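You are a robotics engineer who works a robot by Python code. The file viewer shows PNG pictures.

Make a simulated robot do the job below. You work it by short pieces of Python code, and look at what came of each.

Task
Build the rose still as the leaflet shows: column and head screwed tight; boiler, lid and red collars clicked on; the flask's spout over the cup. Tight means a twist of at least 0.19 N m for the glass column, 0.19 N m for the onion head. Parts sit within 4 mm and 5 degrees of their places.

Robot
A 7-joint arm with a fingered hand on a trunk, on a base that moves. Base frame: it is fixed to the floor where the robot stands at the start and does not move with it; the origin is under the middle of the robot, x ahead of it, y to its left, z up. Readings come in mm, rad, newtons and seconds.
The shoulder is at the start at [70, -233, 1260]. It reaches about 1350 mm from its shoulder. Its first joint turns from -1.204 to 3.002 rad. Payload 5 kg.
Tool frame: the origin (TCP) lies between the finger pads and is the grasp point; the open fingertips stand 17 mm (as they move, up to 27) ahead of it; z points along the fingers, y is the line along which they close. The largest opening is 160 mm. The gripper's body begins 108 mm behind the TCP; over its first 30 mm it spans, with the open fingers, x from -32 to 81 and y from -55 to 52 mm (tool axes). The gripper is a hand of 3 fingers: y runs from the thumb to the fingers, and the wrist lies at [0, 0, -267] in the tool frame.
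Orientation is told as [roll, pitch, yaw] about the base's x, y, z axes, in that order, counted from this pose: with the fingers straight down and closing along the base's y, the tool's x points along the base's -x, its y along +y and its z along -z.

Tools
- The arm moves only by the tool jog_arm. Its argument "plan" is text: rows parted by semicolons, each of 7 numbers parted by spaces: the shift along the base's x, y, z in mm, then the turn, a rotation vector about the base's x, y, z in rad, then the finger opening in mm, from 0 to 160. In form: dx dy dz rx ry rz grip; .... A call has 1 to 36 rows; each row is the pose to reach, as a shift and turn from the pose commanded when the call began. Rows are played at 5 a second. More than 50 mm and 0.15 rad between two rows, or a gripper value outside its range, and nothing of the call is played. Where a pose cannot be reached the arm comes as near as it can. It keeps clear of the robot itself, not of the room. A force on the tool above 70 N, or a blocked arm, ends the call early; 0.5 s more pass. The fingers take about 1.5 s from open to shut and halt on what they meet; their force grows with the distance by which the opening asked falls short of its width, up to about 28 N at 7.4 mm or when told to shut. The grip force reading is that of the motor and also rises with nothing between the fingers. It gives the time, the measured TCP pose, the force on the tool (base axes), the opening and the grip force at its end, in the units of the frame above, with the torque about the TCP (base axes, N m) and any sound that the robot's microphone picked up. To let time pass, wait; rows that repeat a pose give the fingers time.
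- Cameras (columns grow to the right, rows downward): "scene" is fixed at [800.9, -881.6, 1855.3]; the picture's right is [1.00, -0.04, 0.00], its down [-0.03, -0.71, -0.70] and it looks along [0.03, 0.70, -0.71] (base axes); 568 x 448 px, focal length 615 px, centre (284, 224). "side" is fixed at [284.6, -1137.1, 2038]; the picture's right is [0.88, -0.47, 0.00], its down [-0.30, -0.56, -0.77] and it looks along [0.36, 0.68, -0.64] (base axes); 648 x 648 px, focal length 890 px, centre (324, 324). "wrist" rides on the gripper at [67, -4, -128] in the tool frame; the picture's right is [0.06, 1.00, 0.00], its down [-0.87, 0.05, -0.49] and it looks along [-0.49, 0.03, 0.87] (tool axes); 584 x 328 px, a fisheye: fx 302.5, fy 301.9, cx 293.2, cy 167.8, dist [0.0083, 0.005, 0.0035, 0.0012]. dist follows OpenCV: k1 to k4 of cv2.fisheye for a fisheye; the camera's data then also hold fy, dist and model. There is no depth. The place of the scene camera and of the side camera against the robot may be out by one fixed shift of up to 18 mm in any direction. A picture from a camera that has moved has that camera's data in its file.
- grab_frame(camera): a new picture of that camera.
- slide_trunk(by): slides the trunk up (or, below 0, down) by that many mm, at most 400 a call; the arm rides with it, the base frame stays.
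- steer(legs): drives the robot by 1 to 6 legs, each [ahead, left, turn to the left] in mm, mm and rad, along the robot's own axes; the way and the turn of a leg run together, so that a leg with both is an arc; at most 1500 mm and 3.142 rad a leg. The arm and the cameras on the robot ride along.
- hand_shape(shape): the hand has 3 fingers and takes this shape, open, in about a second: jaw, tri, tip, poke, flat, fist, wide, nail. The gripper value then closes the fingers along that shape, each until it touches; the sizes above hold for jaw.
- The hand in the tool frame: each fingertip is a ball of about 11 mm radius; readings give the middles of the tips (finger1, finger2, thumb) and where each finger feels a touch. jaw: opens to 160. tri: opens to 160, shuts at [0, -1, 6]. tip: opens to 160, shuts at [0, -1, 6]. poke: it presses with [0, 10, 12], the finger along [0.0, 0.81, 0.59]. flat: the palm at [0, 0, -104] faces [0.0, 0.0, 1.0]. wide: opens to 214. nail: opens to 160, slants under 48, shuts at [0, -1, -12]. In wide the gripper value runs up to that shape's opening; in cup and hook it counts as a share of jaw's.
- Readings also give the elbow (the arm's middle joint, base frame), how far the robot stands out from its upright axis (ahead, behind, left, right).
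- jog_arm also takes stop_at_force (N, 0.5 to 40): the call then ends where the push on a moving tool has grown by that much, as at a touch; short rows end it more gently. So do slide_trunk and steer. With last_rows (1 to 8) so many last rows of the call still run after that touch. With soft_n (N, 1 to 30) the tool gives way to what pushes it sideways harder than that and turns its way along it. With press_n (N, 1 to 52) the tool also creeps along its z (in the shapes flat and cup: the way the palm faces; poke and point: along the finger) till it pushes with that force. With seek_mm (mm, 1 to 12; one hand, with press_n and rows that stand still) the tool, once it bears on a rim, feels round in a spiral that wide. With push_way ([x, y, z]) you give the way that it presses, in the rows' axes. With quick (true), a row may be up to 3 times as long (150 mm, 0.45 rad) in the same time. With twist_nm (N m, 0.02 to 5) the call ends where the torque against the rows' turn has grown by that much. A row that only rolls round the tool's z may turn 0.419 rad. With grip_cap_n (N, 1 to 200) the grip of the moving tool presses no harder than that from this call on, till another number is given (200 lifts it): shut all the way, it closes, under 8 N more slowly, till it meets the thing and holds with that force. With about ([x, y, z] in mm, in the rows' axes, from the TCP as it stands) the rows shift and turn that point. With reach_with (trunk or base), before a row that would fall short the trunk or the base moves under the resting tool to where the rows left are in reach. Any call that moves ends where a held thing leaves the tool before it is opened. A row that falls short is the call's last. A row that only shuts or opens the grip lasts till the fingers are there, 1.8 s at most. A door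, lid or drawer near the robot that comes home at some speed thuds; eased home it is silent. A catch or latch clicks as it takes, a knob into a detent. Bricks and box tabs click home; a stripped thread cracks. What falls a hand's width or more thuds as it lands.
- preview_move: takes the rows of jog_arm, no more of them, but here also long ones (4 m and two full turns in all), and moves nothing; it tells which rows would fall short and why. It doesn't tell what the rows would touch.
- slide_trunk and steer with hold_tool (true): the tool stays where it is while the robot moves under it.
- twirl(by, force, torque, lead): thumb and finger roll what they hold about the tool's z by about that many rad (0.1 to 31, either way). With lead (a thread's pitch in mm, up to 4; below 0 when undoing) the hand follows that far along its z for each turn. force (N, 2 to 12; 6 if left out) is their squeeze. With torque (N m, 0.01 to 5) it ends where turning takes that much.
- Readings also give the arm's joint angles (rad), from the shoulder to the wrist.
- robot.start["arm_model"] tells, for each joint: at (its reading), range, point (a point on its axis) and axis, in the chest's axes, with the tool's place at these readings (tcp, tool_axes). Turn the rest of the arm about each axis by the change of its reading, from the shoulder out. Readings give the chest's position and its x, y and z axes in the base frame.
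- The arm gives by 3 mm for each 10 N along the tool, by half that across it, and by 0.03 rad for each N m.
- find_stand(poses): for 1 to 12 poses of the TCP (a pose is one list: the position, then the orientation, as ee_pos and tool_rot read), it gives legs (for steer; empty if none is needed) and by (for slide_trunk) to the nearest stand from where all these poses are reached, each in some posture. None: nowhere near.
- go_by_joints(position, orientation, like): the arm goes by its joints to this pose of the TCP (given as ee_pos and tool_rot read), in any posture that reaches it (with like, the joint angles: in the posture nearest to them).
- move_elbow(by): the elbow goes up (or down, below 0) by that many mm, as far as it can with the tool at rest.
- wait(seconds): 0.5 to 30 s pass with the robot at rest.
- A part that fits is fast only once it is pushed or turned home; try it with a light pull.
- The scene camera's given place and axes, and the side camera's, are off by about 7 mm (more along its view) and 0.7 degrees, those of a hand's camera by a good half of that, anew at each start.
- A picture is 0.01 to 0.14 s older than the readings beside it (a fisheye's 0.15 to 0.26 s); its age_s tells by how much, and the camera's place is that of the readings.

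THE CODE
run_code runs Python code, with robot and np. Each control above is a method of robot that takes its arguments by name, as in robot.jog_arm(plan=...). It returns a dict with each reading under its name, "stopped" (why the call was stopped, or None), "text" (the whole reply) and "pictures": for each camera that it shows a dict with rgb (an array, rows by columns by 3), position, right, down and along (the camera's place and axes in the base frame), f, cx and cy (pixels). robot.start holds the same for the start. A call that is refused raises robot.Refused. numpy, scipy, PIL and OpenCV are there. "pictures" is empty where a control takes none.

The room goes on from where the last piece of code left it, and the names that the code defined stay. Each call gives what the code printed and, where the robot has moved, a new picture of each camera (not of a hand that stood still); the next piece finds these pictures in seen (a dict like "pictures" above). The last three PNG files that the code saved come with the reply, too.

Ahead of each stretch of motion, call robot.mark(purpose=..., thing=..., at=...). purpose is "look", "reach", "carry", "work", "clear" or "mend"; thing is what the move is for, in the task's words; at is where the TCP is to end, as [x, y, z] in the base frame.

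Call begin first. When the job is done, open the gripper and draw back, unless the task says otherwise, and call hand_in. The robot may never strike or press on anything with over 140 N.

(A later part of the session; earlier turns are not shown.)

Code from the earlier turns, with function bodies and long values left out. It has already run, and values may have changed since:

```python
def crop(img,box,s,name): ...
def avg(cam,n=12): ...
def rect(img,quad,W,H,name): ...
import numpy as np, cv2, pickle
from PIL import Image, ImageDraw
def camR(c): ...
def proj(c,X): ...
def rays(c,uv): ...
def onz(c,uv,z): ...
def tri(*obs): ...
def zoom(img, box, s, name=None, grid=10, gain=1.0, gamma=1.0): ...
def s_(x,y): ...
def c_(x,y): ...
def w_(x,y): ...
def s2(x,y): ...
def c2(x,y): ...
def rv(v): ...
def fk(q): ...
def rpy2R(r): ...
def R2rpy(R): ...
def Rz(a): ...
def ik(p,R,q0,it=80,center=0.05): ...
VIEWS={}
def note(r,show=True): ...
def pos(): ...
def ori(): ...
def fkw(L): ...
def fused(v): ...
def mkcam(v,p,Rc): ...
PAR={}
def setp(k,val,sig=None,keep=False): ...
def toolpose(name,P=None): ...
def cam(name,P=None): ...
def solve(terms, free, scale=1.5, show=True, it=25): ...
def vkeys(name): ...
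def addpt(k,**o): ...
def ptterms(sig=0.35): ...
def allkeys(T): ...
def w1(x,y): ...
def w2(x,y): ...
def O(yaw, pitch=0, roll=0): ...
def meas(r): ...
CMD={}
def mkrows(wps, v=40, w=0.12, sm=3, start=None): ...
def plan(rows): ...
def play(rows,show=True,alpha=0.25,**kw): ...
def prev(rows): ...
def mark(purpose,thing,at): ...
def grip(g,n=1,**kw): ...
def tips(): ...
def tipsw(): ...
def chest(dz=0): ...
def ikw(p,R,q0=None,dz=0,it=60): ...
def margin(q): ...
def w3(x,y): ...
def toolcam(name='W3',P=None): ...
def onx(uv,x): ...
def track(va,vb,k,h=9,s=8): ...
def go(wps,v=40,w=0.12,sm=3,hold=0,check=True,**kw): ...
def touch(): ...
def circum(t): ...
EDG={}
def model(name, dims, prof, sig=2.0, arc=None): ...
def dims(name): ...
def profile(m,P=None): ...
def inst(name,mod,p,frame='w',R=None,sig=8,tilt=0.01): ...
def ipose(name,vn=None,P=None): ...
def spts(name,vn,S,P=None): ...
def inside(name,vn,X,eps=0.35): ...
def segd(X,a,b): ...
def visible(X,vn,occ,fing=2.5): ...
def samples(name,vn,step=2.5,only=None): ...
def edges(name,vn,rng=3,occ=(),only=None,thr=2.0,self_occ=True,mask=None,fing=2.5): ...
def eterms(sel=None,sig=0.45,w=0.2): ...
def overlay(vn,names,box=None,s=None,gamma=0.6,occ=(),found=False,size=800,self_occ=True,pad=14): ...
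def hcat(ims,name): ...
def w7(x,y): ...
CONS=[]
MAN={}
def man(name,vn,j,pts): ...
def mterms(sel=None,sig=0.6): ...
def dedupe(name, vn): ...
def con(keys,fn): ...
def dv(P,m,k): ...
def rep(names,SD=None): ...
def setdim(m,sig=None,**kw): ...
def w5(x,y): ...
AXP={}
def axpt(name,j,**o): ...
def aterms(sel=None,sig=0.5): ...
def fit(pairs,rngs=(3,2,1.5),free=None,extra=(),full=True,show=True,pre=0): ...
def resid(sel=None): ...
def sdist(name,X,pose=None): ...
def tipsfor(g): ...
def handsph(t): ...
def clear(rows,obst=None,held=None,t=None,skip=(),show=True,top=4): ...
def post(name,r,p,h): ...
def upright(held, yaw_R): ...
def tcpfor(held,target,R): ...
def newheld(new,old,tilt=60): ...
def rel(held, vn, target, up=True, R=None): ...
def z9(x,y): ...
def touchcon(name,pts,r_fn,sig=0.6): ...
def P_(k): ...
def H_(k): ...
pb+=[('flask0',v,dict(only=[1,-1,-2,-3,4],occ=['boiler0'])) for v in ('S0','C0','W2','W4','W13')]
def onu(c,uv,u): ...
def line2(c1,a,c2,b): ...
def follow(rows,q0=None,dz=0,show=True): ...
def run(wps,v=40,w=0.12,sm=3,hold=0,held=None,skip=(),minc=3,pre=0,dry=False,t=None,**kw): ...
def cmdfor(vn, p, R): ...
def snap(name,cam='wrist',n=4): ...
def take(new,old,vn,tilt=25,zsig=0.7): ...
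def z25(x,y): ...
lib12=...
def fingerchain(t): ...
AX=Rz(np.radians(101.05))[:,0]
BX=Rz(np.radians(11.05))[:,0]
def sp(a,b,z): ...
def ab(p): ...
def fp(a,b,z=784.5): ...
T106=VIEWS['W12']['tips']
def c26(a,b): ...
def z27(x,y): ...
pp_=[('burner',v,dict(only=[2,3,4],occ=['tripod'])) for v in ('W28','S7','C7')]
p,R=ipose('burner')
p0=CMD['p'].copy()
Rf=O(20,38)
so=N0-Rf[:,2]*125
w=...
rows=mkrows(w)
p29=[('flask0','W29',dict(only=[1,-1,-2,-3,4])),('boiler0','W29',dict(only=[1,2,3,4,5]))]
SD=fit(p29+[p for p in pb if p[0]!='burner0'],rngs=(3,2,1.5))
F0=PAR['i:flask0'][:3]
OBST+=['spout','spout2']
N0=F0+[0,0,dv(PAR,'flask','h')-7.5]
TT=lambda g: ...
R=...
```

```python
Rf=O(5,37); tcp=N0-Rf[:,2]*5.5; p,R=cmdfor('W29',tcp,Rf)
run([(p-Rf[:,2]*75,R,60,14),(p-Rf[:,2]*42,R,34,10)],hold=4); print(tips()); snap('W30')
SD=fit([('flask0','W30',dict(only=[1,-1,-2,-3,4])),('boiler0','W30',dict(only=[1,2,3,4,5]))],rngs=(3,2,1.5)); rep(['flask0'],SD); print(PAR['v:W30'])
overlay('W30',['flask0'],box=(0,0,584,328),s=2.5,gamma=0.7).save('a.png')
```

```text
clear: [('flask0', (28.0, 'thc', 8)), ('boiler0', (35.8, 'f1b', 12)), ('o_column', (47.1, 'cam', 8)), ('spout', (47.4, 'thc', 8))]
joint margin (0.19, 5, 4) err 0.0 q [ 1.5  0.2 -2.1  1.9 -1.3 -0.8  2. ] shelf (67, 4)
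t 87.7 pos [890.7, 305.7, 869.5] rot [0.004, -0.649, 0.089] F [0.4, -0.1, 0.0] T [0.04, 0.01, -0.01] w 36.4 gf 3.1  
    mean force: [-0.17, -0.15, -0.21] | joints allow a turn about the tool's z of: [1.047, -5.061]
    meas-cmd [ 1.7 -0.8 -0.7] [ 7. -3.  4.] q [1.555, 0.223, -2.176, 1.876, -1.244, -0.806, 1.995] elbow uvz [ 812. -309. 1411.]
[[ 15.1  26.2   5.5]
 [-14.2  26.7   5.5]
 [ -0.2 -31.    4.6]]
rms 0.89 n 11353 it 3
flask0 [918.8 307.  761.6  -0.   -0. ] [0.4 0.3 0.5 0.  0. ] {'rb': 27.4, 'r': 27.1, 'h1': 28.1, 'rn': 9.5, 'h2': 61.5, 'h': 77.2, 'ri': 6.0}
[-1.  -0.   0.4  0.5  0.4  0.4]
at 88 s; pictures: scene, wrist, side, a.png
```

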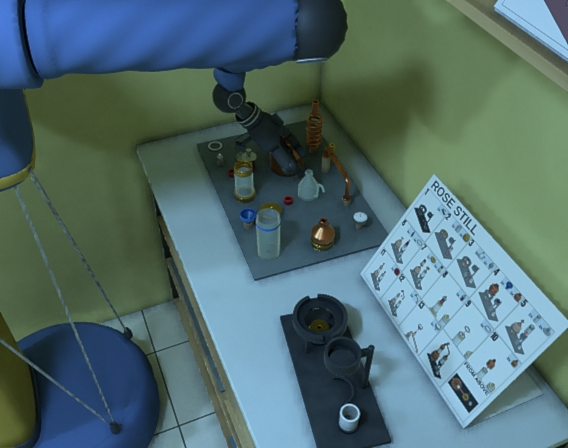

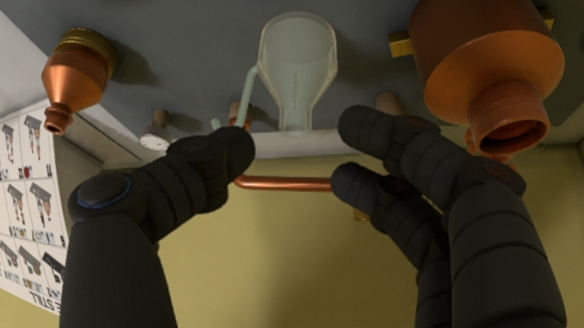

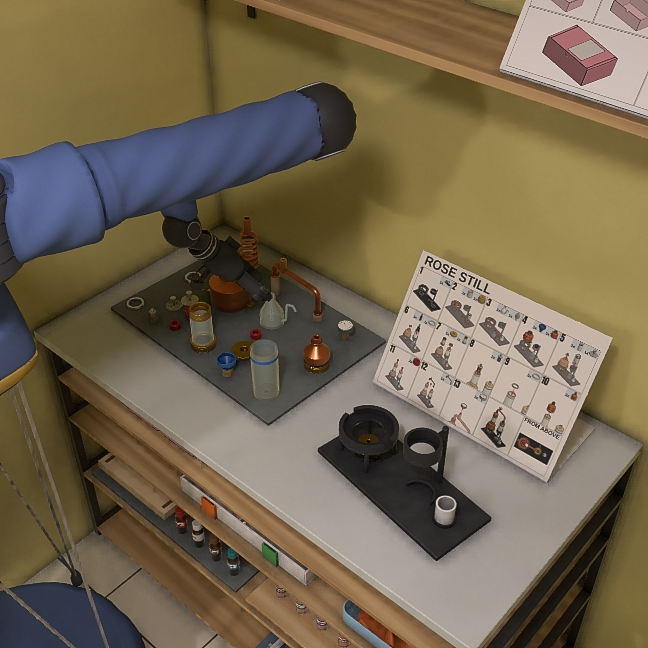

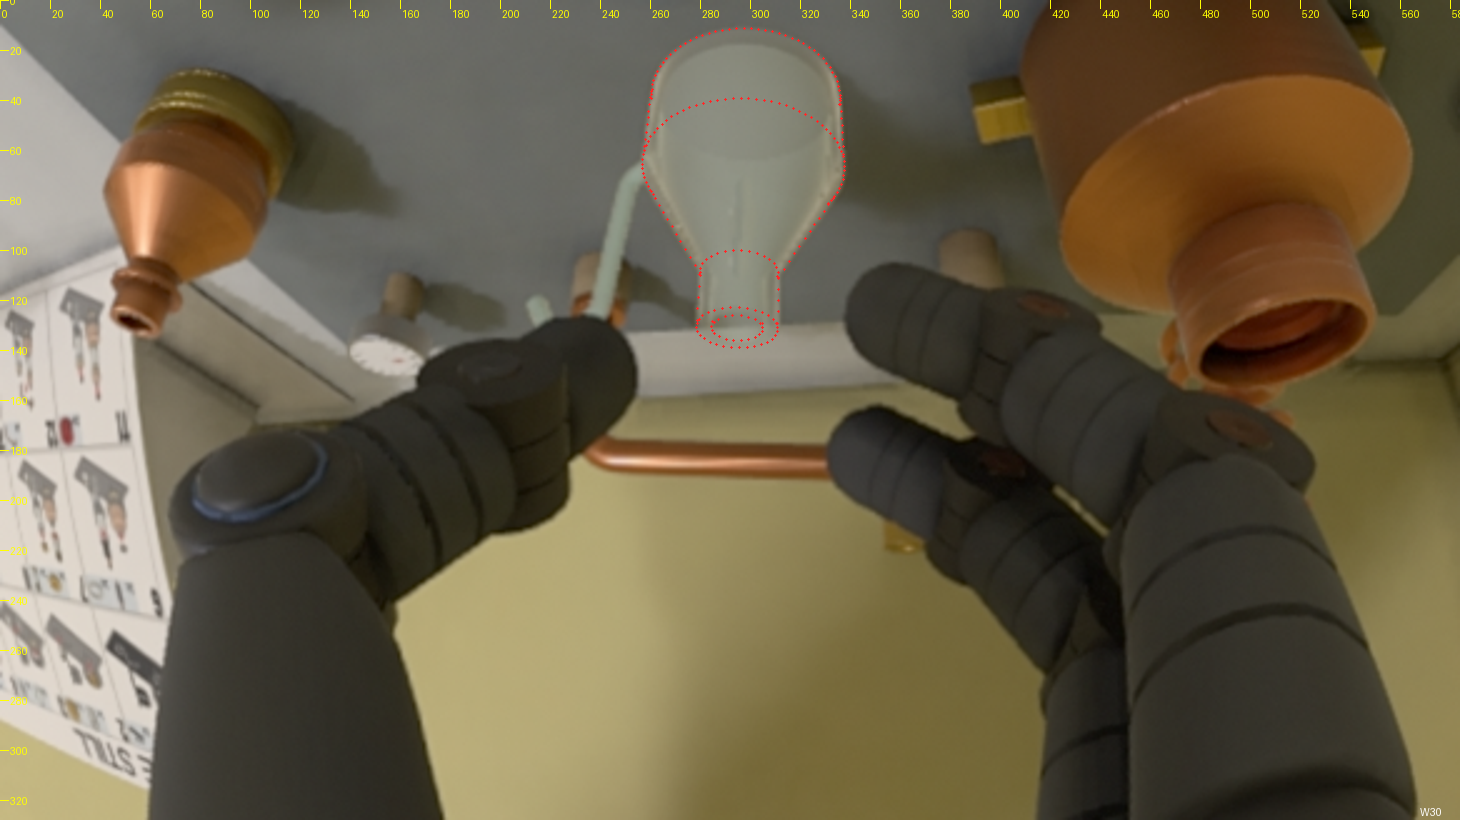

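```python
tc=toolcam()
print('36: f',onx(w3(1235,428),27),onx(w3(1045,308),25.5),'t',onx(w3(260,473),16),onx(w3(490,368),13))
F0=PAR['i:flask0'][:3]; zp=764.5; Hc=PAR['i:holder'][:2]; TC=np.array([[15,16,6],[-15,16,6],[0,-17,4.5]]); TO=tipsfor(28)
def flaskpose(phi,yaw,short=0):
    h=Rz(np.radians(yaw))[:,0]; Rt=rv(-np.radians(phi)*np.cross([0,0,1],h)); heel=np.r_[Hc,zp]-h*(27.3+short); return heel+Rt@(h*27.3),Rt
for pk in (0,5):
  for yaw in (11,-4):
    for phi in (6,10,13,16):
        b,Rt=flaskpose(phi,yaw,1); R=Rt@O(yaw,pk); p=b+Rt@[0,0,68]-R@[0,3,5.3]
        print(pk,yaw,phi,clear([(p,R,0)],t=TC,show=False)[:2],clear([(p,R,0)],t=TO,show=False)[:1])
for yaw in (17,25,32):
    R=O(yaw,0); print(yaw,clear([(F0+[0,0,69.5]-R@[0,3,5.3],R,28)],show=False)[:4])
```

```text
36: f [ 27.   58.7 -51.3] [ 25.5  46.8 -10.6] t [ 16.  -61.8 -56.3] [ 13.  -42.1 -20. ]
0 11 6 [('holder', (-3.4, 'thb', 0)), ('post', (30.1, 'f2c', 0))] [('holder', (1.1, 'thb', 0))]
0 11 10 [('holder', (-2.4, 'f2b', 0)), ('cup', (33.5, 'thc', 0))] [('holder', (2.3, 'thb', 0))]
0 11 13 [('holder', (-1.6, 'f2b', 0)), ('cup', (34.8, 'thc', 0))] [('holder', (3.6, 'f2b', 0))]
0 11 16 [('holder', (-0.3, 'f2b', 0)), ('cup', (36.1, 'thc', 0))] [('holder', (4.5, 'f2b', 0))]
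0 -4 6 [('holder', (-3.4, 'thb', 0)), ('post', (26.5, 'f2c', 0))] [('holder', (1.1, 'thb', 0))]
0 -4 10 [('holder', (-2.4, 'f2b', 0)), ('post', (31.5, 'f2c', 0))] [('holder', (2.3, 'thb', 0))]
0 -4 13 [('holder', (-1.6, 'f2b', 0)), ('tripod', (33.2, 'f1b', 0))] [('holder', (3.6, 'f2b', 0))]
0 -4 16 [('holder', (-0.3, 'f2b', 0)), ('tripod', (33.1, 'f1b', 0))] [('holder', (4.5, 'f2b', 0))]
5 11 6 [('holder', (-2.4, 'f2b', 0)), ('post', (30.2, 'f2c', 0))] [('holder', (2.0, 'thb', 0))]
5 11 10 [('holder', (-2.0, 'f2b', 0)), ('cup', (33.5, 'thc', 0))] [('holder', (3.5, 'f2b', 0))]
5 11 13 [('holder', (-0.7, 'f2b', 0)), ('cup', (34.8, 'thc', 0))] [('holder', (4.0, 'f2b', 0))]
5 11 16 [('holder', (0.3, 'f2b', 0)), ('cup', (36.1, 'thc', 0))] [('holder', (5.4, 'f2b', 0))]
5 -4 6 [('holder', (-2.4, 'f2b', 0)), ('post', (26.6, 'f2c', 0))] [('holder', (2.0, 'thb', 0))]
5 -4 10 [('holder', (-2.0, 'f2b', 0)), ('post', (31.8, 'f2c', 0))] [('holder', (3.5, 'f2b', 0))]
5 -4 13 [('holder', (-0.7, 'f2b', 0)), ('tripod', (32.6, 'f1b', 0))] [('holder', (4.0, 'f2b', 0))]
5 -4 16 [('holder', (0.3, 'f2b', 0)), ('tripod', (32.5, 'f1b', 0))] [('holder', (5.4, 'f2b', 0))]
17 [('spout', (2.6, 'thc', 0)), ('flask0', (6.1, 'f2c', 0)), ('spout2', (24.6, 'thc', 0)), ('boiler0', (32.8, 'f1b', 0))]
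25 [('spout', (0.3, 'thc', 0)), ('flask0', (6.1, 'f2c', 0)), ('spout2', (23.2, 'thc', 0)), ('boiler0', (34.0, 'f2b', 0))]
32 [('spout', (-0.7, 'thc', 0)), ('flask0', (6.1, 'f2c', 0)), ('spout2', (22.8, 'thc', 0)), ('boiler0', (32.4, 'f2b', 0))]
at 88 s; pictures: none, as the robot has not moved
```

```python
Rg=O(17,0)@rv([-0.035,0,0]); tcp=F0+[0,0,69.5]-Rg@[0,3,5.3]; p,R=cmdfor('W30',tcp,Rg)
mark('reach','flask',tcp)
run([(p+[-6,0,38],O(14,8),30,12),(p+[0,0,22],R,28,10)],hold=4,minc=0); snap('W31')
SD=fit([('flask0','W31',dict(only=[1,-1,-2,4,5])),('boiler0','W31',dict(only=[1,2,3,4,5]))],rngs=(3,2,1.5)); rep(['flask0'],SD); print(PAR['v:W31'],tips())
tp,tR=toolpose('W31'); print(tp-tcp, tR.T@(PAR['i:flask0'][:3]-tp))
overlay('W31',['flask0'],size=600,pad=50,gamma=0.7).save('a.png')
```

```text
clear: [('flask0', (11.6, 'f2c', 8)), ('spout', (17.6, 'thc', 12)), ('boiler0', (35.9, 'f1b', 0)), ('spout2', (36.2, 'thc', 12))]
joint margin (0.22, 5, 0) err 0.0 q [ 1.5  0.4 -1.9  1.6 -1.1 -0.1  1.2] shelf (89, 0)
t 90.4 pos [921.0, 303.8, 859.3] rot [0.034, -0.007, 0.296] F [-0.5, -1.0, 0.2] T [0.01, 0.0, 0.02] w 27.2 gf 0.0  
    mean force: [-0.14, -0.31, 0.13] | joints allow a turn about the tool's z of: [1.92, -4.538]
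    meas-cmd [ 2.1 -0.2  0.1] [ 9. -7. -1.] q [1.562, 0.365, -2.054, 1.58, -1.052, -0.014, 1.272] elbow uvz [ 793. -386. 1422.]
rms 0.89 n 11639 it 3
flask0 [919.  307.  761.3  -0.   -0. ] [0.4 0.3 0.5 0.  0. ] {'rb': 27.3, 'r': 27.2, 'h1': 28.1, 'rn': 9.5, 'h2': 61.6, 'h': 77.3, 'ri': 7.0}
[-1.  -0.2 -0.3 -0.6  1.1 -0.8] [[ 15.2  24.3   7.5]
 [-14.7  24.9   6.7]
 [  0.3 -26.6   4.6]]
[ 0.3 -0.2 22.2] [ 0.6  0.2 97.2]
at 90 s; pictures: scene, wrist, side, a.png
```

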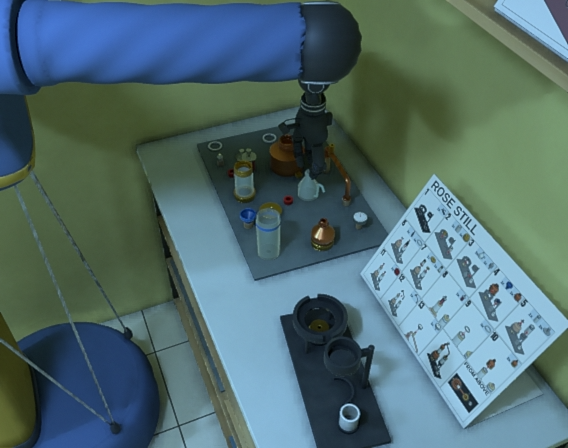

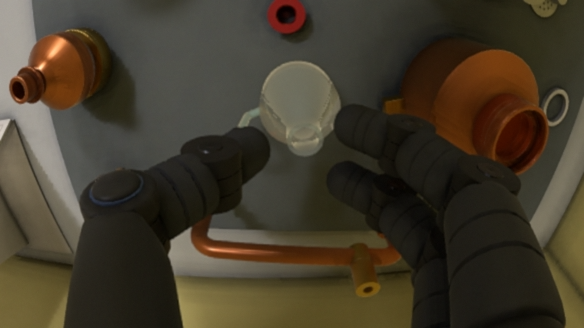

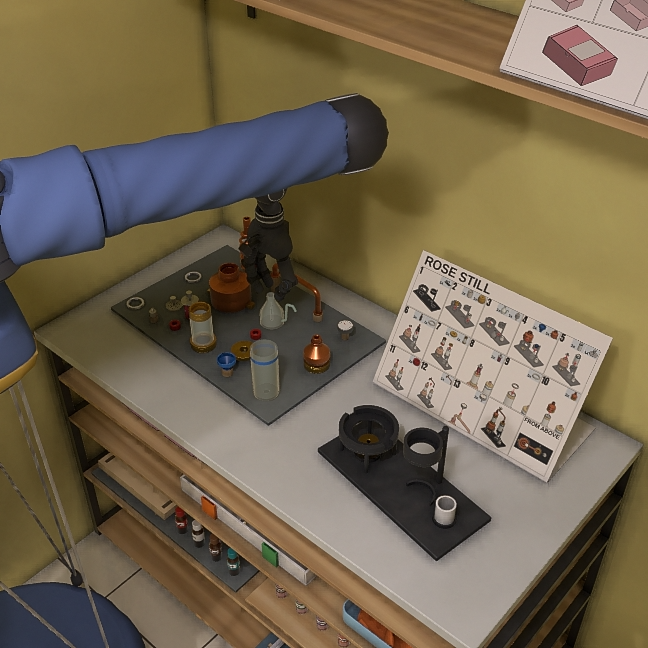

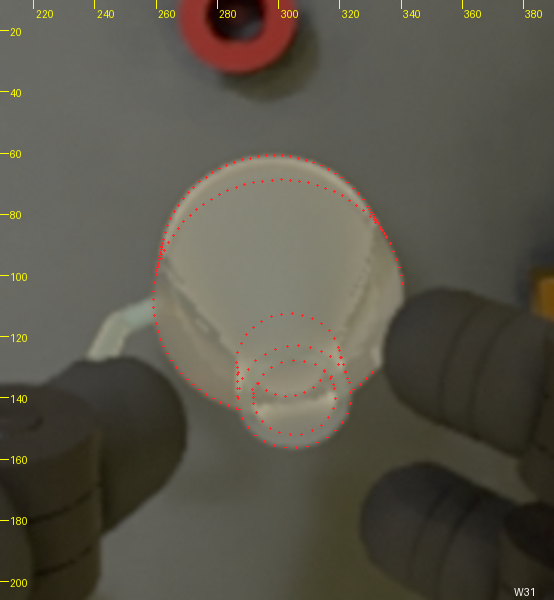

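```python
tcp=PAR['i:flask0'][:3]+[0,0,70]-Rg@[0,3,5.6]; p,R=cmdfor('W31',tcp,Rg)
r=go([(p,CMD['R'],28,8)],sm=2,check=False)
r=grip(0,4,grip_cap_n=14); print(tips()); snap('W32')
of=dict(only=[1,-1,-2,4,5])
fit([('boiler0','W32',dict(only=[1,2,3,4,5]))],rngs=(3,1.5),full=False,free=['v:W32'])
take('flaskH','flask0','W32'); OBST.remove('spout'); OBST.remove('spout2')
SD=fit([('flaskH','W32',of)],rngs=(4,3,1.5),full=False,free=['i:flaskH']); rep(['flaskH'],SD)
mark('carry','flask',sp(-139.6,-30,840))
run([(CMD['p']+[0,0,28],None,None,10)],hold=3,held='flaskH',minc=-5); snap('W33'); print(tips())
newheld('flaskH2','flaskH'); SD=fit([('flaskH2','W33',of)],rngs=(4,3,1.5),full=False,free=['i:flaskH2']); rep(['flaskH2'],SD)
hcat([overlay('W32',['flaskH'],size=550,pad=40,gamma=0.7),overlay('W33',['flaskH2'],size=550,pad=40,gamma=0.7)],'a.png')
```

```text
t 91.6 pos [919.3, 303.2, 836.0] rot [0.032, -0.006, 0.295] F [-0.4, 0.2, 0.7] T [-0.02, 0.03, 0.0] w 27.2 gf 0.1  
    joints allow a turn about the tool's z of: [1.92, -4.363]
    meas-cmd [ 0.6 -0.9 -1.6] [ 7. -6. -2.] q [1.534, 0.356, -2.059, 1.555, -1.038, -0.028, 1.26] elbow uvz [ 794. -381. 1409.]
t 93.5 pos [919.3, 303.3, 836.3] rot [0.033, -0.007, 0.296] F [0.6, -0.4, 0.2] T [0.02, -0.02, -0.01] w 5.4 gf 10.5  
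    mean force: [-0.03, -0.12, 0.12] | touch: [[7.6, 7.2, 5.7], [-7.7, 8.8, 6.4], [0.4, -6.0, 4.8]] | joints allow a turn about the tool's z of: [1.92, -4.363]
    meas-cmd [ 0.6 -0.8 -1.3] [ 8. -7. -1.] q [1.534, 0.358, -2.059, 1.557, -1.037, -0.03, 1.26] elbow uvz [ 794. -381. 1409.]
[[ 15.2  11.    5.9]
 [-14.7  12.5   6.2]
 [  0.7 -16.    5.3]]
rms 1.15 n 228 it 3
rms 0.48 n 78 it 3
flaskH [  1.   -0.4  75.7 -20.   12. ] [0.2 0.1 0.6 3.1 4. ] {'rb': 27.3, 'r': 27.2, 'h1': 28.1, 'rn': 9.5, 'h2': 61.6, 'h': 77.3, 'ri': 7.0}
clear: [('floor*', (-2.1, 'held', 0)), ('o_collar2*', (20.0, 'held', 0)), ('o_pipe1', (39.1, 'f2a', 0)), ('o_pipe2', (40.0, 'f2b', 0))]
joint margin (0.32, 5, 1) err 0.0 q [ 1.5  0.4 -1.9  1.6 -1.1 -0.1  1.2] shelf (100, 7)
t 95.2 pos [918.9, 302.8, 864.8] rot [0.033, -0.007, 0.296] F [0.6, -0.3, 0.0] T [0.0, -0.01, 0.03] w 4.5 gf 13.8  
    mean force: [-0.18, 0.18, -0.52] | touch: [[7.8, 6.8, 6.9], [-7.7, 9.0, 6.5], [0.2, -6.3, 5.1]] | joints allow a turn about the tool's z of: [1.92, -4.538]
    meas-cmd [ 0.2 -1.3 -0.8] [ 8. -7. -1.] q [1.569, 0.367, -2.053, 1.587, -1.056, -0.01, 1.278] elbow uvz [ 795. -385. 1425.]
[[ 15.2  11.    5.9]
 [-15.3  13.4   7.2]
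 [  0.2 -15.2   4.9]]
rms 0.61 n 82 it 3
flaskH2 [  1.3  -0.7  75.5 -28.1  11.1] [0.2 0.1 0.9 3.7 5.3] {'rb': 27.3, 'r': 27.2, 'h1': 28.1, 'rn': 9.5, 'h2': 61.6, 'h': 77.3, 'ri': 7.0}
at 95 s; pictures: scene, wrist, side, a.png
```

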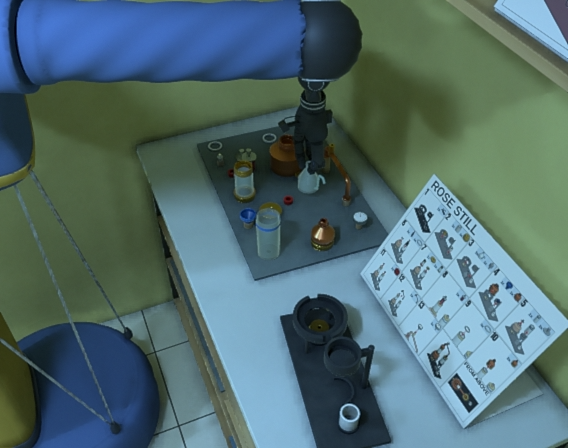

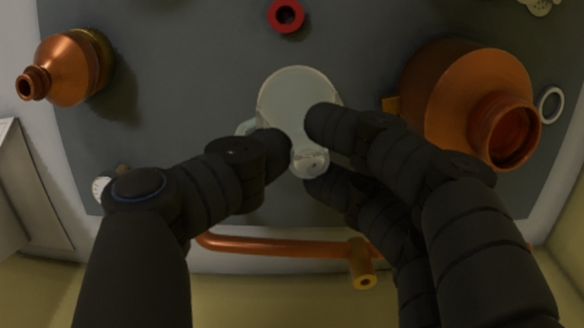

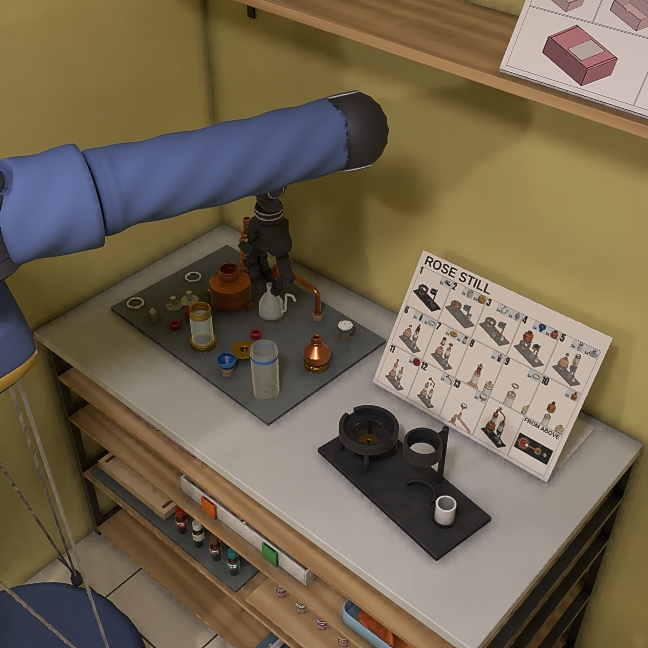

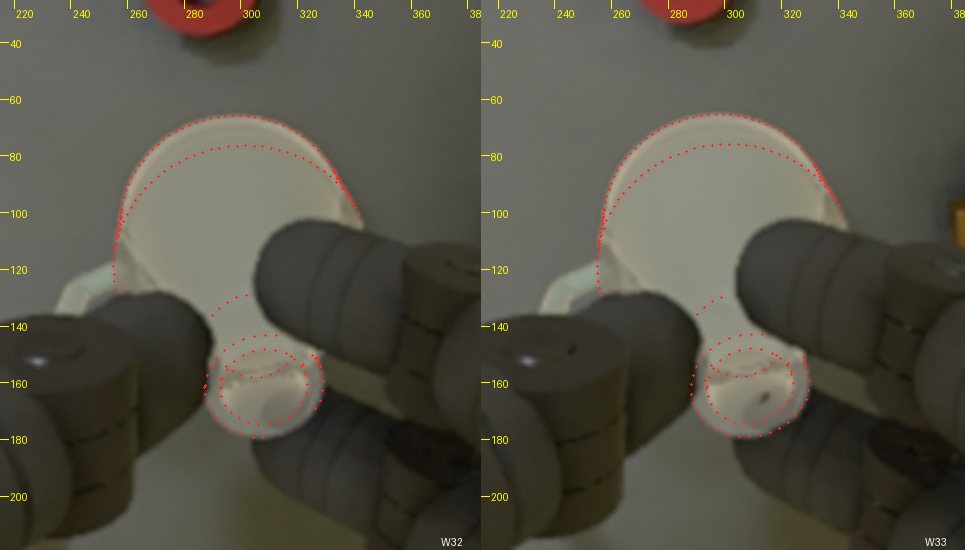

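```python
tp,tR=toolpose('W32'); SPD=tR.T@(Rz(np.radians(-57.4))[:,0])   # spout direction in the tool frame
Rp=upright('flaskH2',O(-4.5,0)); s=Rp@SPD; Rp=Rz(np.radians(-78.95)-np.arctan2(s[1],s[0]))@Rp; print(R2rpy(Rp)*57.3)
aH=float(ab(PAR['i:holder'][:3])[0]); print(ab(PAR['i:holder'][:3]))
for b in (-28,-32,-36,-40):
    print(b,clear([(tcpfor('flaskH2',sp(aH,b,766),Rp),Rp,0)],held='flaskH2',show=False)[:3])
print('plate front',ab(PAR['p:plate NL']),ab(PAR['p:plate FR']))
```

```text
[ 3.3 -1.4 -4.7]
[-139.5   -0.   907.5]
-28 [('holder', (-11.6, 'f2a', 0)), ('cring*', (-0.3, 'held', 0)), ('floor*', (3.0, 'held', 0))]
-32 [('holder', (-10.9, 'f2a', 0)), ('cring*', (-1.1, 'held', 0)), ('floor*', (3.0, 'held', 0))]
-36 [('holder', (-9.8, 'f2a', 0)), ('cring*', (-1.8, 'held', 0)), ('floor*', (3.0, 'held', 0))]
-40 [('holder', (-8.4, 'f2b', 0)), ('cring*', (1.1, 'held', 0)), ('floor*', (3.0, 'held', 0))]
plate front [ 67.7 -68.5 762.4] [-257.3   67.8  762.2]
at 95 s; pictures: none, as the robot has not moved
```

```python
tc=toolcam(); print('shut: f',onx((459,172),27),onx((375,120),25.5),'t',onx((136,184),16),onx((231,151),13))
OBST.remove('cring')
for b in (-48,-52,-55,-58):
    print(b,clear([(tcpfor('flaskH2',sp(aH,b,766),Rp),Rp,0)],held='flaskH2',show=False)[:2],clear([(tcpfor('flaskH2',sp(aH,b,766),Rp),Rp,0)],t=tipsfor(28),show=False)[:1])
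zoom(VIEWS['W33']['f32'],(60,80,560,328),3,'a.png',grid=20,gamma=0.5)
```

```text
shut: f [ 27.   43.5 -53.1] [ 25.5  27.3 -11.8] t [ 16.  -52.2 -52. ] [ 13.  -27.8 -21.6]
-48 [('holder', (-4.7, 'f2b', 0)), ('floor*', (3.0, 'held', 0))] [('holder', (-0.9, 'f2a', 0))]
-52 [('holder', (-2.3, 'f2b', 0)), ('floor*', (3.0, 'held', 0))] [('holder', (1.1, 'f2a', 0))]
-55 [('holder', (-0.4, 'f2b', 0)), ('floor*', (3.0, 'held', 0))] [('holder', (2.8, 'f2a', 0))]
-58 [('holder', (1.7, 'f2b', 0)), ('floor*', (3.0, 'held', 0))] [('holder', (4.6, 'f2a', 0))]
at 95 s; pictures: a.png
```

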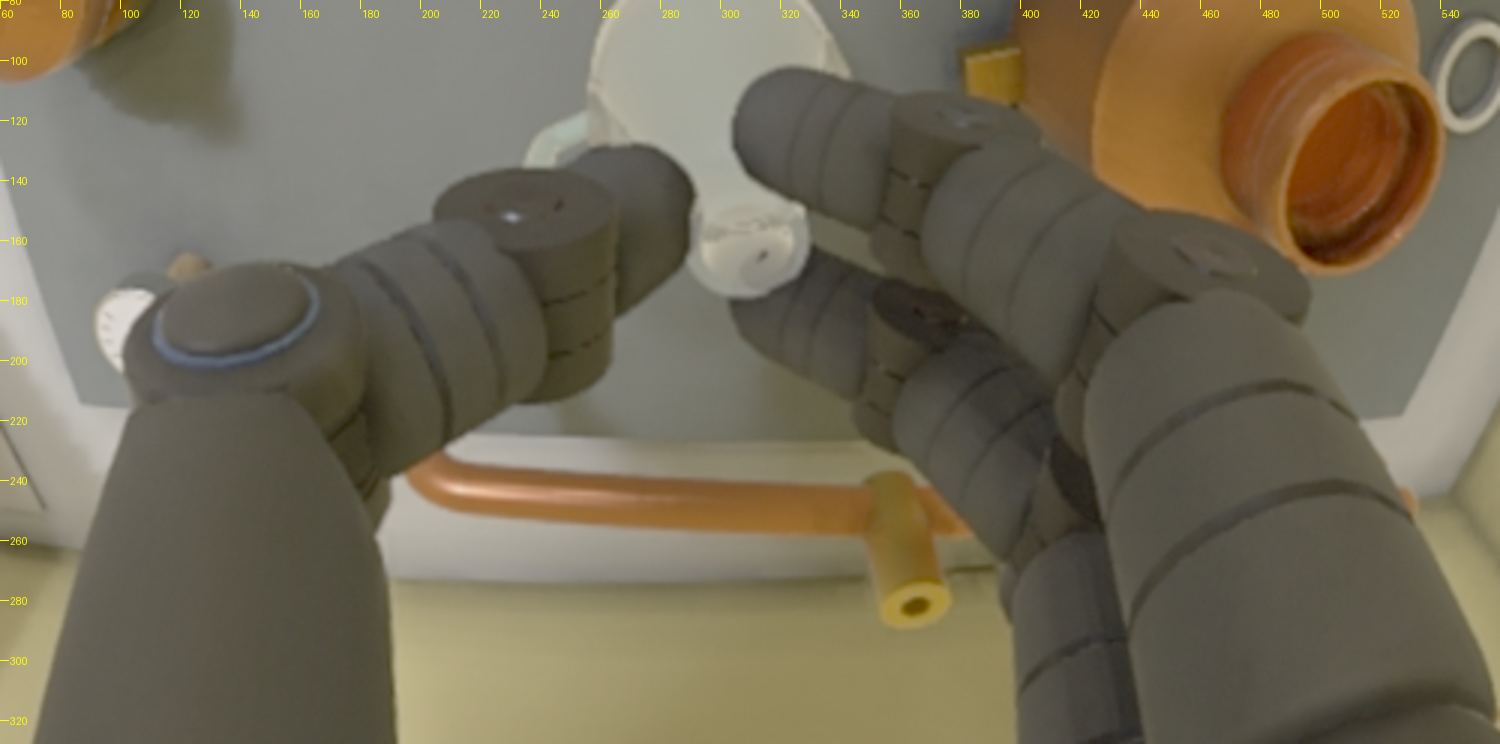

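```python
lib12=lib12.replace("k=[11,18,42,65,90]; pip=np.interp(y,k,[50,54,67,74,72]); zp=np.interp(y,k,[-48,-50,-56,-60,-59]); dip=np.interp(y,k,[33,39,61,75,88]); zd=np.interp(y,k,[-9,-10,-12,-16.5,-17])",
"k=[11,18,26,42,65,90]; pip=np.interp(y,k,[44,53,58.5,67,74,72]); zp=np.interp(y,k,[-52,-51,-51,-56,-60,-59]); dip=np.interp(y,k,[28,38,46.5,61,75,88]); zd=np.interp(y,k,[-11.5,-10.5,-10.5,-12,-16.5,-17])")
open('lib12.py','w').write(lib12); exec(lib12)
for b in (-40,-45,-50,-54):
    print(b,[(da,clear([(tcpfor('flaskH2',sp(aH+da,b,766),Rp),Rp,0)],held='flaskH2',show=False,obst=['holder','tripod','post','cup'],top=3)) for da in ()], [(da,[x for x in clear([(tcpfor('flaskH2',sp(aH+da,b,766),Rp),Rp,0)],held='flaskH2',show=False) if not x[0].startswith('floor')][0]) for da in (8,13,18)])
```

```text
-40 [] [(8, ('holder', (-4.9, 'f2b', 0))), (13, ('holder', (-0.3, 'f2b', 0))), (18, ('holder', (4.2, 'f2b', 0)))]
-45 [] [(8, ('holder', (-2.6, 'f2b', 0))), (13, ('holder', (1.8, 'f2b', 0))), (18, ('holder', (6.1, 'f2b', 0)))]
-50 [] [(8, ('holder', (0.1, 'f2b', 0))), (13, ('holder', (4.3, 'f2b', 0))), (18, ('holder', (8.3, 'f2b', 0)))]
-54 [] [(8, ('holder', (2.6, 'f2b', 0))), (13, ('holder', (6.5, 'f2b', 0))), (18, ('holder', (10.3, 'f2b', 0)))]
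at 95 s; pictures: none, as the robot has not moved
```

```python
tg=sp(aH+15,-52,764.5); pp=tcpfor('flaskH2',tg,Rp)
mark('carry','flask',pp)
w=[([900,285,950],None,None,30),([873,120,965],O(6,0),None,42),(tcpfor('flaskH2',sp(-40,-80,875),Rp),Rp,None,42),(pp-BX*22+[0,0,55],Rp,None,32),(pp+[0,0,10],Rp,None,16)]
run(w,hold=3,held='flaskH2'); snap('W34'); snap('S8','side'); snap('C8','scene')
newheld('flaskH3','flaskH2'); SD=fit([('flaskH3','W34',of)],rngs=(4,3,1.5),full=False,free=['i:flaskH3']); rep(['flaskH3'],SD)
hcat([overlay('W34',['flaskH3','tripod','cring','cup'],box=(0,0,584,328),s=2,gamma=0.7),overlay('C8',['cring','cup','holder'],size=600,pad=30)],'a.png')
```

```text
clear: [('holder', (5.1, 'f2b', 21)), ('o_jar*', (5.7, 'held', 8)), ('floor*', (11.5, 'held', 22)), ('holder*', (22.2, 'held', 20))]
joint margin (0.24, 5, 14) err 0.0 q [ 1.   1.4 -1.5  1.9 -1.1 -0.2  0.9] shelf (65, 3)
t 100.5 pos [882.2, -278.8, 848.1] rot [0.063, -0.03, -0.078] F [0.5, -0.3, -1.6] T [0.05, -0.01, 0.0] w 4.4 gf 13.4  
    mean force: [0.15, -0.06, -0.61] | touch: [[8.5, 7.1, 6.3], [-8.5, 9.1, 5.8], [0.8, -5.7, 5.0]] | joints allow a turn about the tool's z of: [2.094, -3.84]
    meas-cmd [ 0.4 -2.1 -1.8] [ 5. -6.  4.] q [1.625, 1.395, -2.168, 1.93, -0.984, -0.166, 0.906] elbow uvz [ 386. -762. 1426.]
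rms 0.5 n 73 it 3
flaskH3 [  0.8  -0.7  75.4 -29.1   6.1] [0.2 0.2 1.  3.9 6.2] {'rb': 27.3, 'r': 27.2, 'h1': 28.1, 'rn': 9.5, 'h2': 61.6, 'h': 77.3, 'ri': 7.0}
at 101 s; pictures: scene, wrist, side, a.png
```

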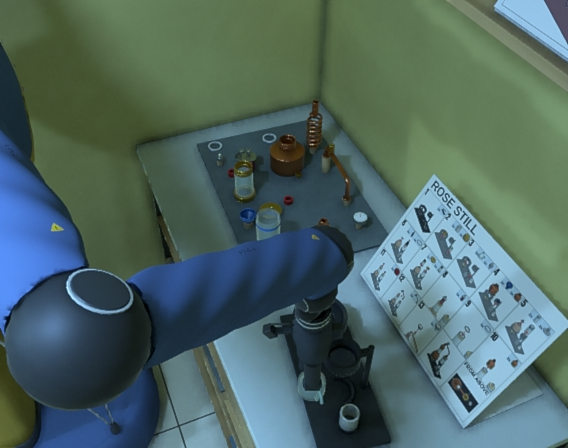

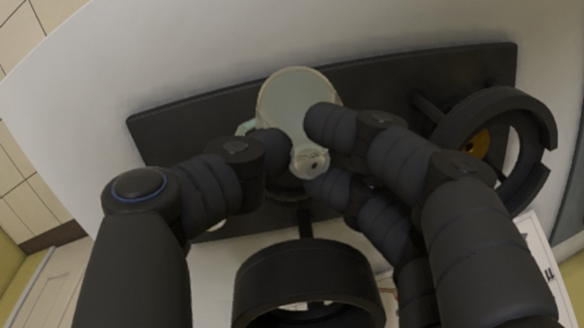

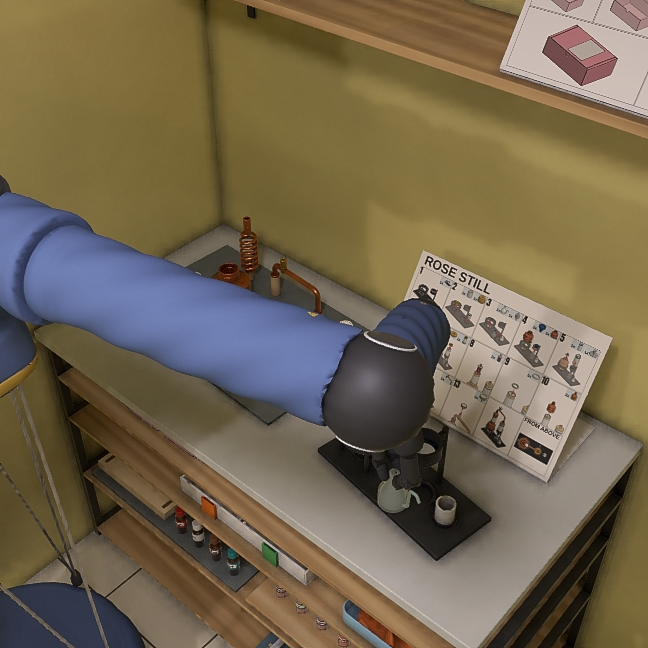

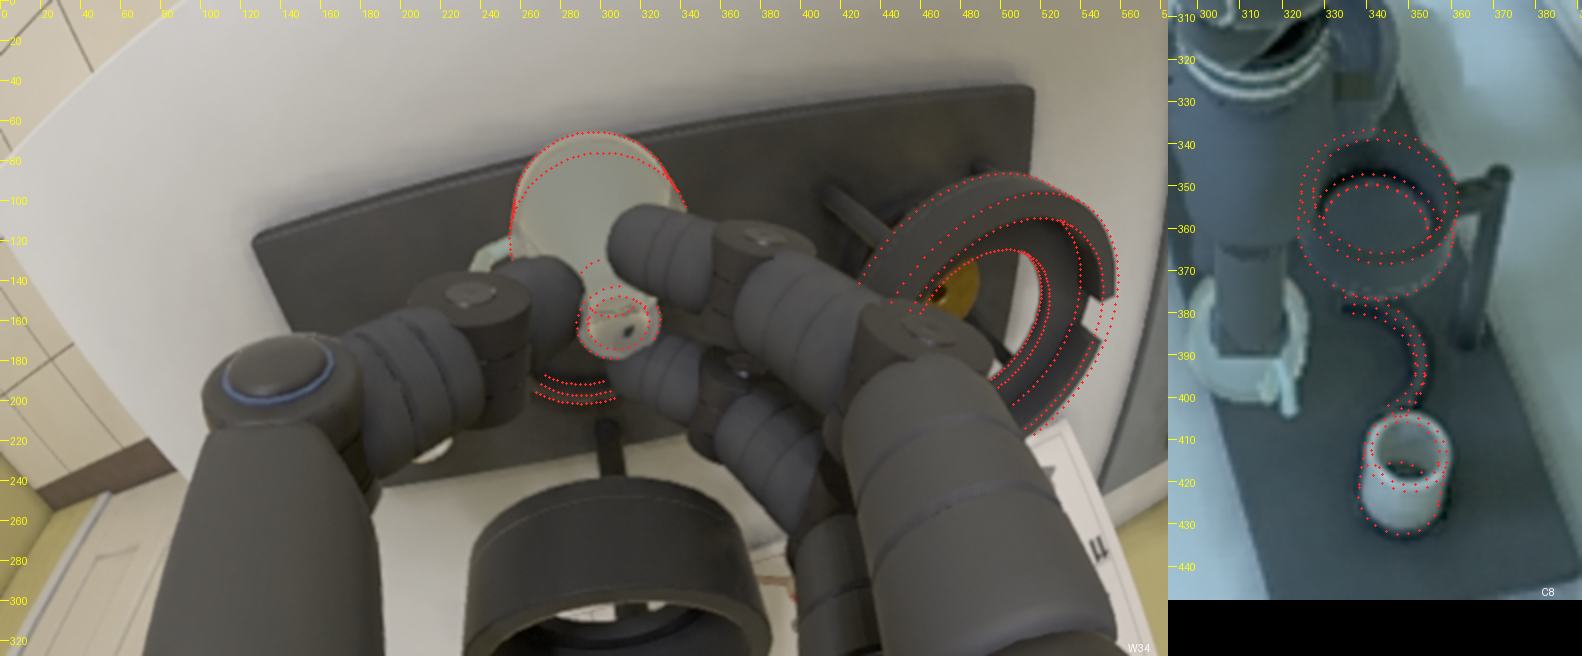

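```python
r=go([(CMD['p']+[0,0,-14],None,None,2.5)],sm=1,check=False,stop_at_force=2.5)
p,R=meas(r); print('bottom z',(p+R@PAR['i:flaskH3'][:3]))
mark('clear','flask',pos())
grip(30,2); snap('W35'); snap('S9','side',8); snap('C9','scene',8)
fit([('tripod','W35',dict(thr=1.2)),('holder','W35',dict(thr=1.2))],rngs=(3,2,1.5),full=False,free=['v:W35'])
q,Rq=ipose('flaskH3','W35'); inst('flask1','flask',[q[0],q[1],764],sig=[5,5,1.5])
SD=fit([('flask1','W35',of),('flask1','S9',dict(only=[1,-1,-2]))],rngs=(4,3,1.5),full=False,free=['i:flask1']); rep(['flask1'],SD); print(ab(PAR['i:flask1'][:3]))
def spoutov(vn,name,head,im,box,s):
    c=cam(vn); d=ImageDraw.Draw(im); P=PAR['i:'+name][:3]; h=Rz(np.radians(head))[:,0]
    U=(proj(c,[P+h*r+[0,0,z] for r,z in ((27,17),(36.9,20.2),(41,64.2),(56,66),(64.4,55.2))])-box[:2])*s; d.line([tuple(u) for u in U],fill=(0,255,0)); return im
def ovs(vn,name,head,box,s): return spoutov(vn,name,head,overlay(vn,[name],box=box,s=s),np.array(box),s)
hcat([ovs('W35','flask1',-79,(170,50,370,220),3.5),ovs('S9','flask1',-79,(370,460,440,530),8),ovs('C9','flask1',-79,(290,365,345,425),9)],'a.png')
```

```text
t 102.3 pos [883.4, -277.5, 839.4] rot [0.063, -0.028, -0.078] F [-0.3, 0.0, 0.8] T [0.03, 0.01, -0.01] w 4.4 gf 14.2 STOP: stopped in row 6: the force on the tool changed by as much as was asked; the commanded pose now lies on the row's line, as far along as the tool got
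    touch: [[7.9, 6.4, 7.7], [-9.3, 9.4, 5.8], [0.2, -6.4, 5.0]] | joints allow a turn about the tool's z of: [2.094, -3.84] | stopped in row 6: the force on the tool changed by as much as was asked; the commanded pose now lies on the row's line, as far along as the tool got
    meas-cmd [ 1.6 -0.8  3.5] [ 5. -4.  4.] q [1.604, 1.384, -2.168, 1.918, -0.963, -0.169, 0.902] elbow uvz [ 394. -759. 1427.]
bottom z [ 885.  -273.6  764.1]
t 103.7 pos [881.4, -277.1, 839.6] rot [0.063, -0.03, -0.078] F [0.2, 0.2, -0.1] T [0.0, -0.01, -0.01] w 31.2 gf 0.0  
    mean force: [0.26, 0.0, 0.11] | joints allow a turn about the tool's z of: [2.094, -3.84]
    meas-cmd [-2.   0.4  0.2] [-0. -2.  0.] q [1.602, 1.384, -2.168, 1.92, -0.963, -0.171, 0.904] elbow uvz [ 394. -759. 1427.]
rms 0.94 n 296 it 2
rms 0.73 n 147 it 1
flask1 [ 883.5 -271.6  763.1    0.    -0. ] [0.2 0.1 0.3 0.  0. ] {'rb': 27.3, 'r': 27.2, 'h1': 28.1, 'rn': 9.5, 'h2': 61.6, 'h': 77.3, 'ri': 7.0}
[-123.2  -50.8  763.1]
at 104 s; pictures: scene, wrist, side, a.png
```

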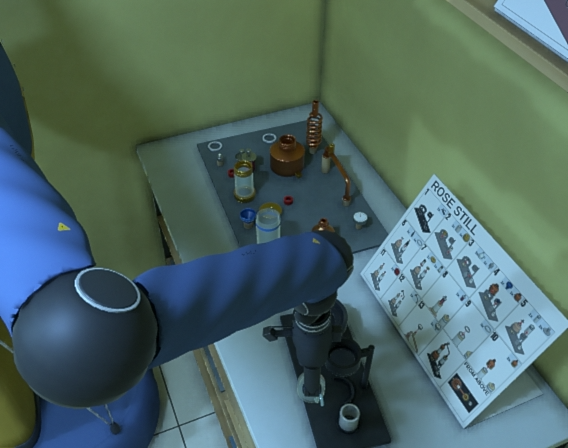

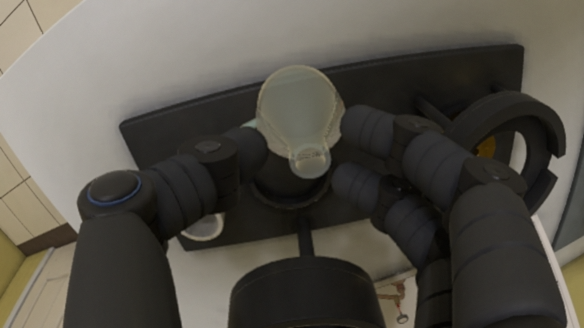

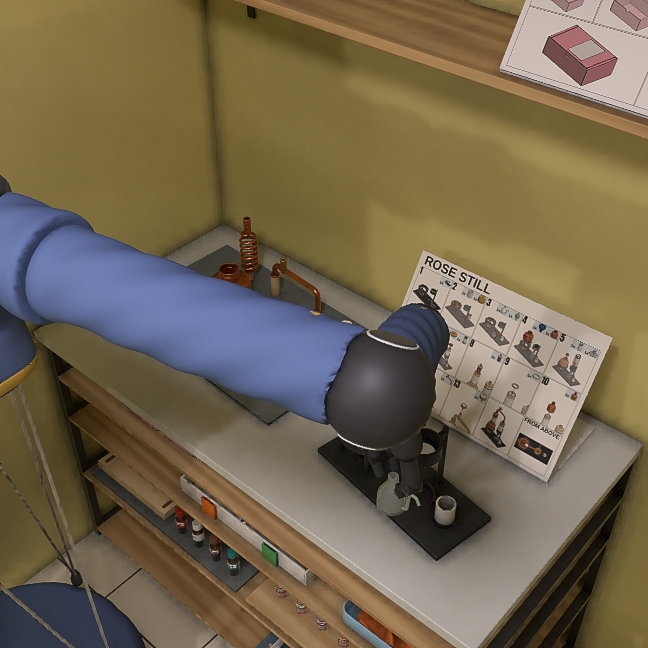

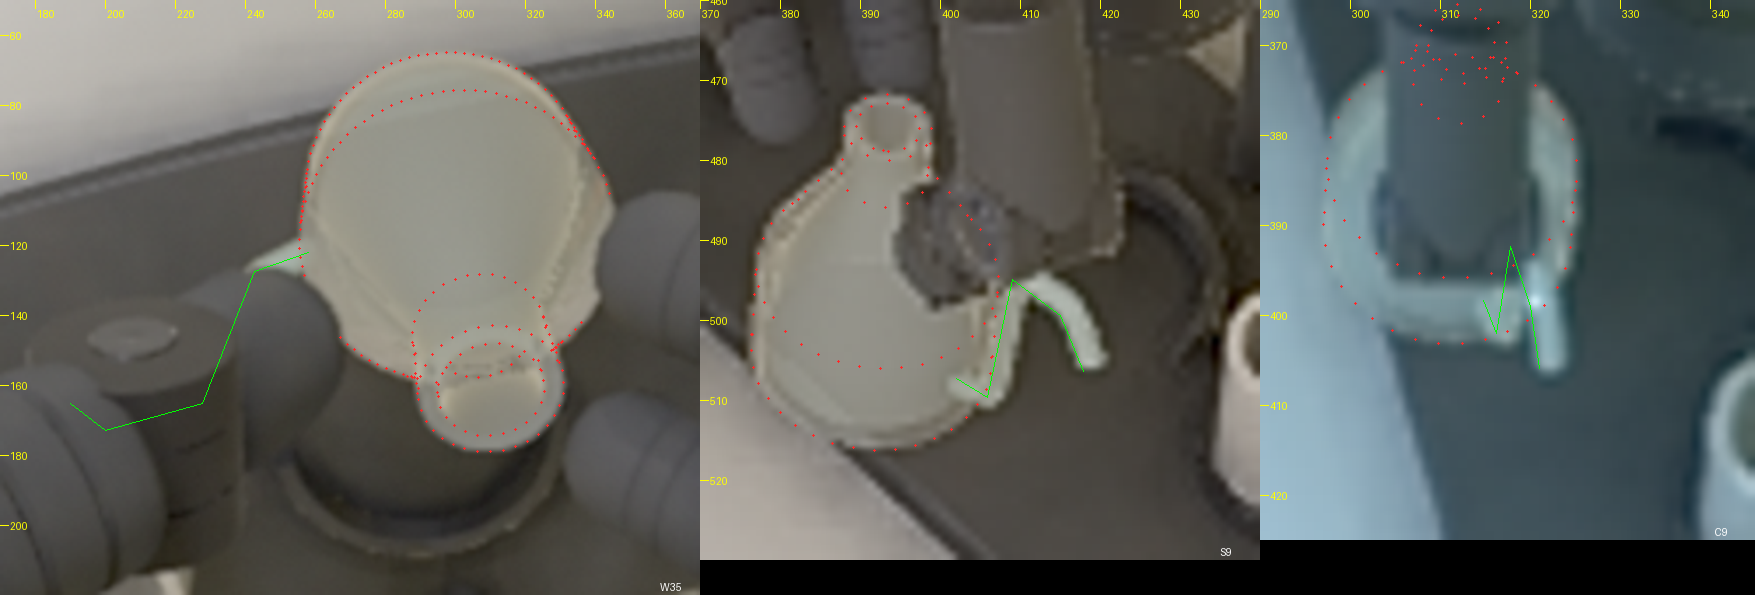

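```python
OBST.append('flask1'); gP=24; TP=np.array([[15,23,6.5],[-15,23,6.5],[0,-24,4.6]])
def pushpose(a,b,head,pit=23):
    R=O(head+18,pit)
    for i in range(3):
        W=TP@R.T; d=W[1]-W[2]; R=Rz(np.radians(head+90)-np.arctan2(d[1],d[0]))@R
    W=TP@R.T; m=(W[1]+W[2])/2; L=np.linalg.norm((W[1]-W[2])[:2])/2; h=Rz(np.radians(head))[:,0]
    c=sp(a,b,0)-h*np.sqrt(37.2**2-L*L); p=c-m; p[2]=777-W[0,2]; return p,R
fa,fb,_=ab(PAR['i:flask1'][:3])
for a,b,hd in ((fa,fb,-6),(aH+2,-17,0),(aH,1,4)):
    p,R=pushpose(a,b,hd); print(R2rpy(R)*57.3,(p+TP@R.T)[:,2],clear([(p,R,gP)],t=TP,show=False,skip=['flask1'])[:3])
p1,R1=pushpose(fa,fb,-6); h=Rz(np.radians(-6))[:,0]; p0=CMD['p'].copy(); xt=CMD['R'][:,0]
w=[(p0+xt*22+[0,0,3],None,30,10),(p0+xt*48+[0,0,-8],O(2,8),28,16),(p1-h*14+[0,0,10],R1,gP,16),(p1-h*7,R1,gP,8)]
run(w,hold=3,dry=True);
```

```text
[  0.  -23.   11.2] [777.  788.7 784.6] [('floor', (3.0, 'f1c', 0)), ('leg3', (35.8, 'f2b', 0)), ('tripod', (36.0, 'f2b', 0))]
[  0.  -23.   17.2] [777.  788.7 784.6] [('floor', (3.0, 'f1c', 0)), ('tripod', (30.9, 'f2a', 0)), ('holder', (32.2, 'palm', 0))]
[  0.  -23.   21.2] [777.  788.7 784.6] [('floor', (3.0, 'f1c', 0)), ('holder', (14.7, 'palm', 0)), ('cup', (16.4, 'thb', 0))]
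clear: [('flask1', (0.2, 'f2c', 2)), ('floor', (3.5, 'f1c', 13)), ('holder', (12.0, 'f2a', 0)), ('tripod', (27.8, 'f2b', 0))]
joint margin (0.4, 5, 2) err 0.0 q [ 0.4  1.5 -1.2  2.1 -0.5 -0.6  0.4] shelf (308, 0)
14 rows
at 104 s; pictures: none, as the robot has not moved
```

```python
yt=CMD['R'][:,1]
w=[(p0+xt*8+yt*2+[0,0,9],None,30,8),(p0+xt*30+yt*2+[0,0,9],None,30,12),(p0+xt*52+[0,0,-8],O(2,8),28,16),(p1-h*14+[0,0,10],R1,gP,16),(p1-h*6,R1,gP,8)]
mark('reach','flask',p1)
run(w,minc=1)
p2,R2=pushpose(aH+1.5,-17,0); p3,R3=pushpose(aH,-4,3); p4,R4=pushpose(aH,4,3)
mark('work','flask',p3)
rows=mkrows([(p1,R1,gP,4),(p2,R2,gP,5),(p3,R3,gP,4),(p4,R4,gP,2)],sm=1)
r=play(rows,stop_at_force=3.5); print(ab(tipsw()))
r=go([(CMD['p']-BX*16+[0,0,4],None,None,8)],sm=2,hold=3,check=False)
snap('W36'); snap('S10','side',8); snap('C10','scene',8)
inst('flask','flask',[*PAR['i:holder'][:2],763.8],sig=[5,5,1.0])
hcat([ovs('W36','flask',-79,(130,90,400,328),2.6),ovs('S10','flask',-79,(385,440,465,530),7),ovs('C10','flask',-79,(315,350,370,435),7)],'a.png')
```

```text
clear: [('flask1', (2.0, 'f2c', 2)), ('floor', (3.5, 'f1c', 11)), ('holder', (12.0, 'f2a', 0)), ('tripod', (27.8, 'f2b', 0))]
joint margin (0.38, 5, 2) err 0.0 q [ 0.5  1.5 -1.2  2.1 -0.5 -0.6  0.4] shelf (306, 1)
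t 106.6 pos [839.3, -269.2, 788.1] rot [-0.003, -0.399, 0.194] F [-0.4, -0.2, 0.8] T [0.03, 0.02, 0.0] w 23.9 gf 0.1  
    joints allow a turn about the tool's z of: [2.618, -3.316]
    meas-cmd [-1.5  0.1 -0.7] [-3.  2. -3.] q [1.325, 1.485, -2.169, 2.091, -0.408, -0.607, 0.415] elbow uvz [ 326. -774. 1405.]
t 110.2 pos [901.0, -280.7, 789.3] rot [0.003, -0.4, 0.34] F [-1.8, -1.2, 1.3] T [0.0, -0.01, -0.04] w 26.5 gf 0.0  
    touch: [-, [-18.5, 13.7, 8.0], [-8.8, -21.8, 7.9]] | joints allow a turn about the tool's z of: [2.793, -3.142]
    meas-cmd [-2.9  0.6  0.5] [  2.   2. -11.] q [1.34, 1.468, -2.119, 1.962, -0.433, -0.428, 0.253] elbow uvz [ 339. -771. 1408.]
[[-114.2  -49.9  777.9]
 [-110.6  -22.5  790.1]
 [-159.6  -29.9  784.4]]
t 111.7 pos [887.2, -282.7, 791.9] rot [0.003, -0.402, 0.344] F [0.1, -0.1, 0.5] T [0.01, -0.03, 0.0] w 25.5 gf 0.1  
    mean force: [0.13, 0.31, -0.12] | joints allow a turn about the tool's z of: [2.793, -3.142]
    meas-cmd [-1.   1.6 -0.9] [ 3.  0. -7.] q [1.332, 1.492, -2.115, 1.99, -0.428, -0.442, 0.243] elbow uvz [ 325. -771. 1404.]
at 112 s; pictures: scene, wrist, side, a.png
```

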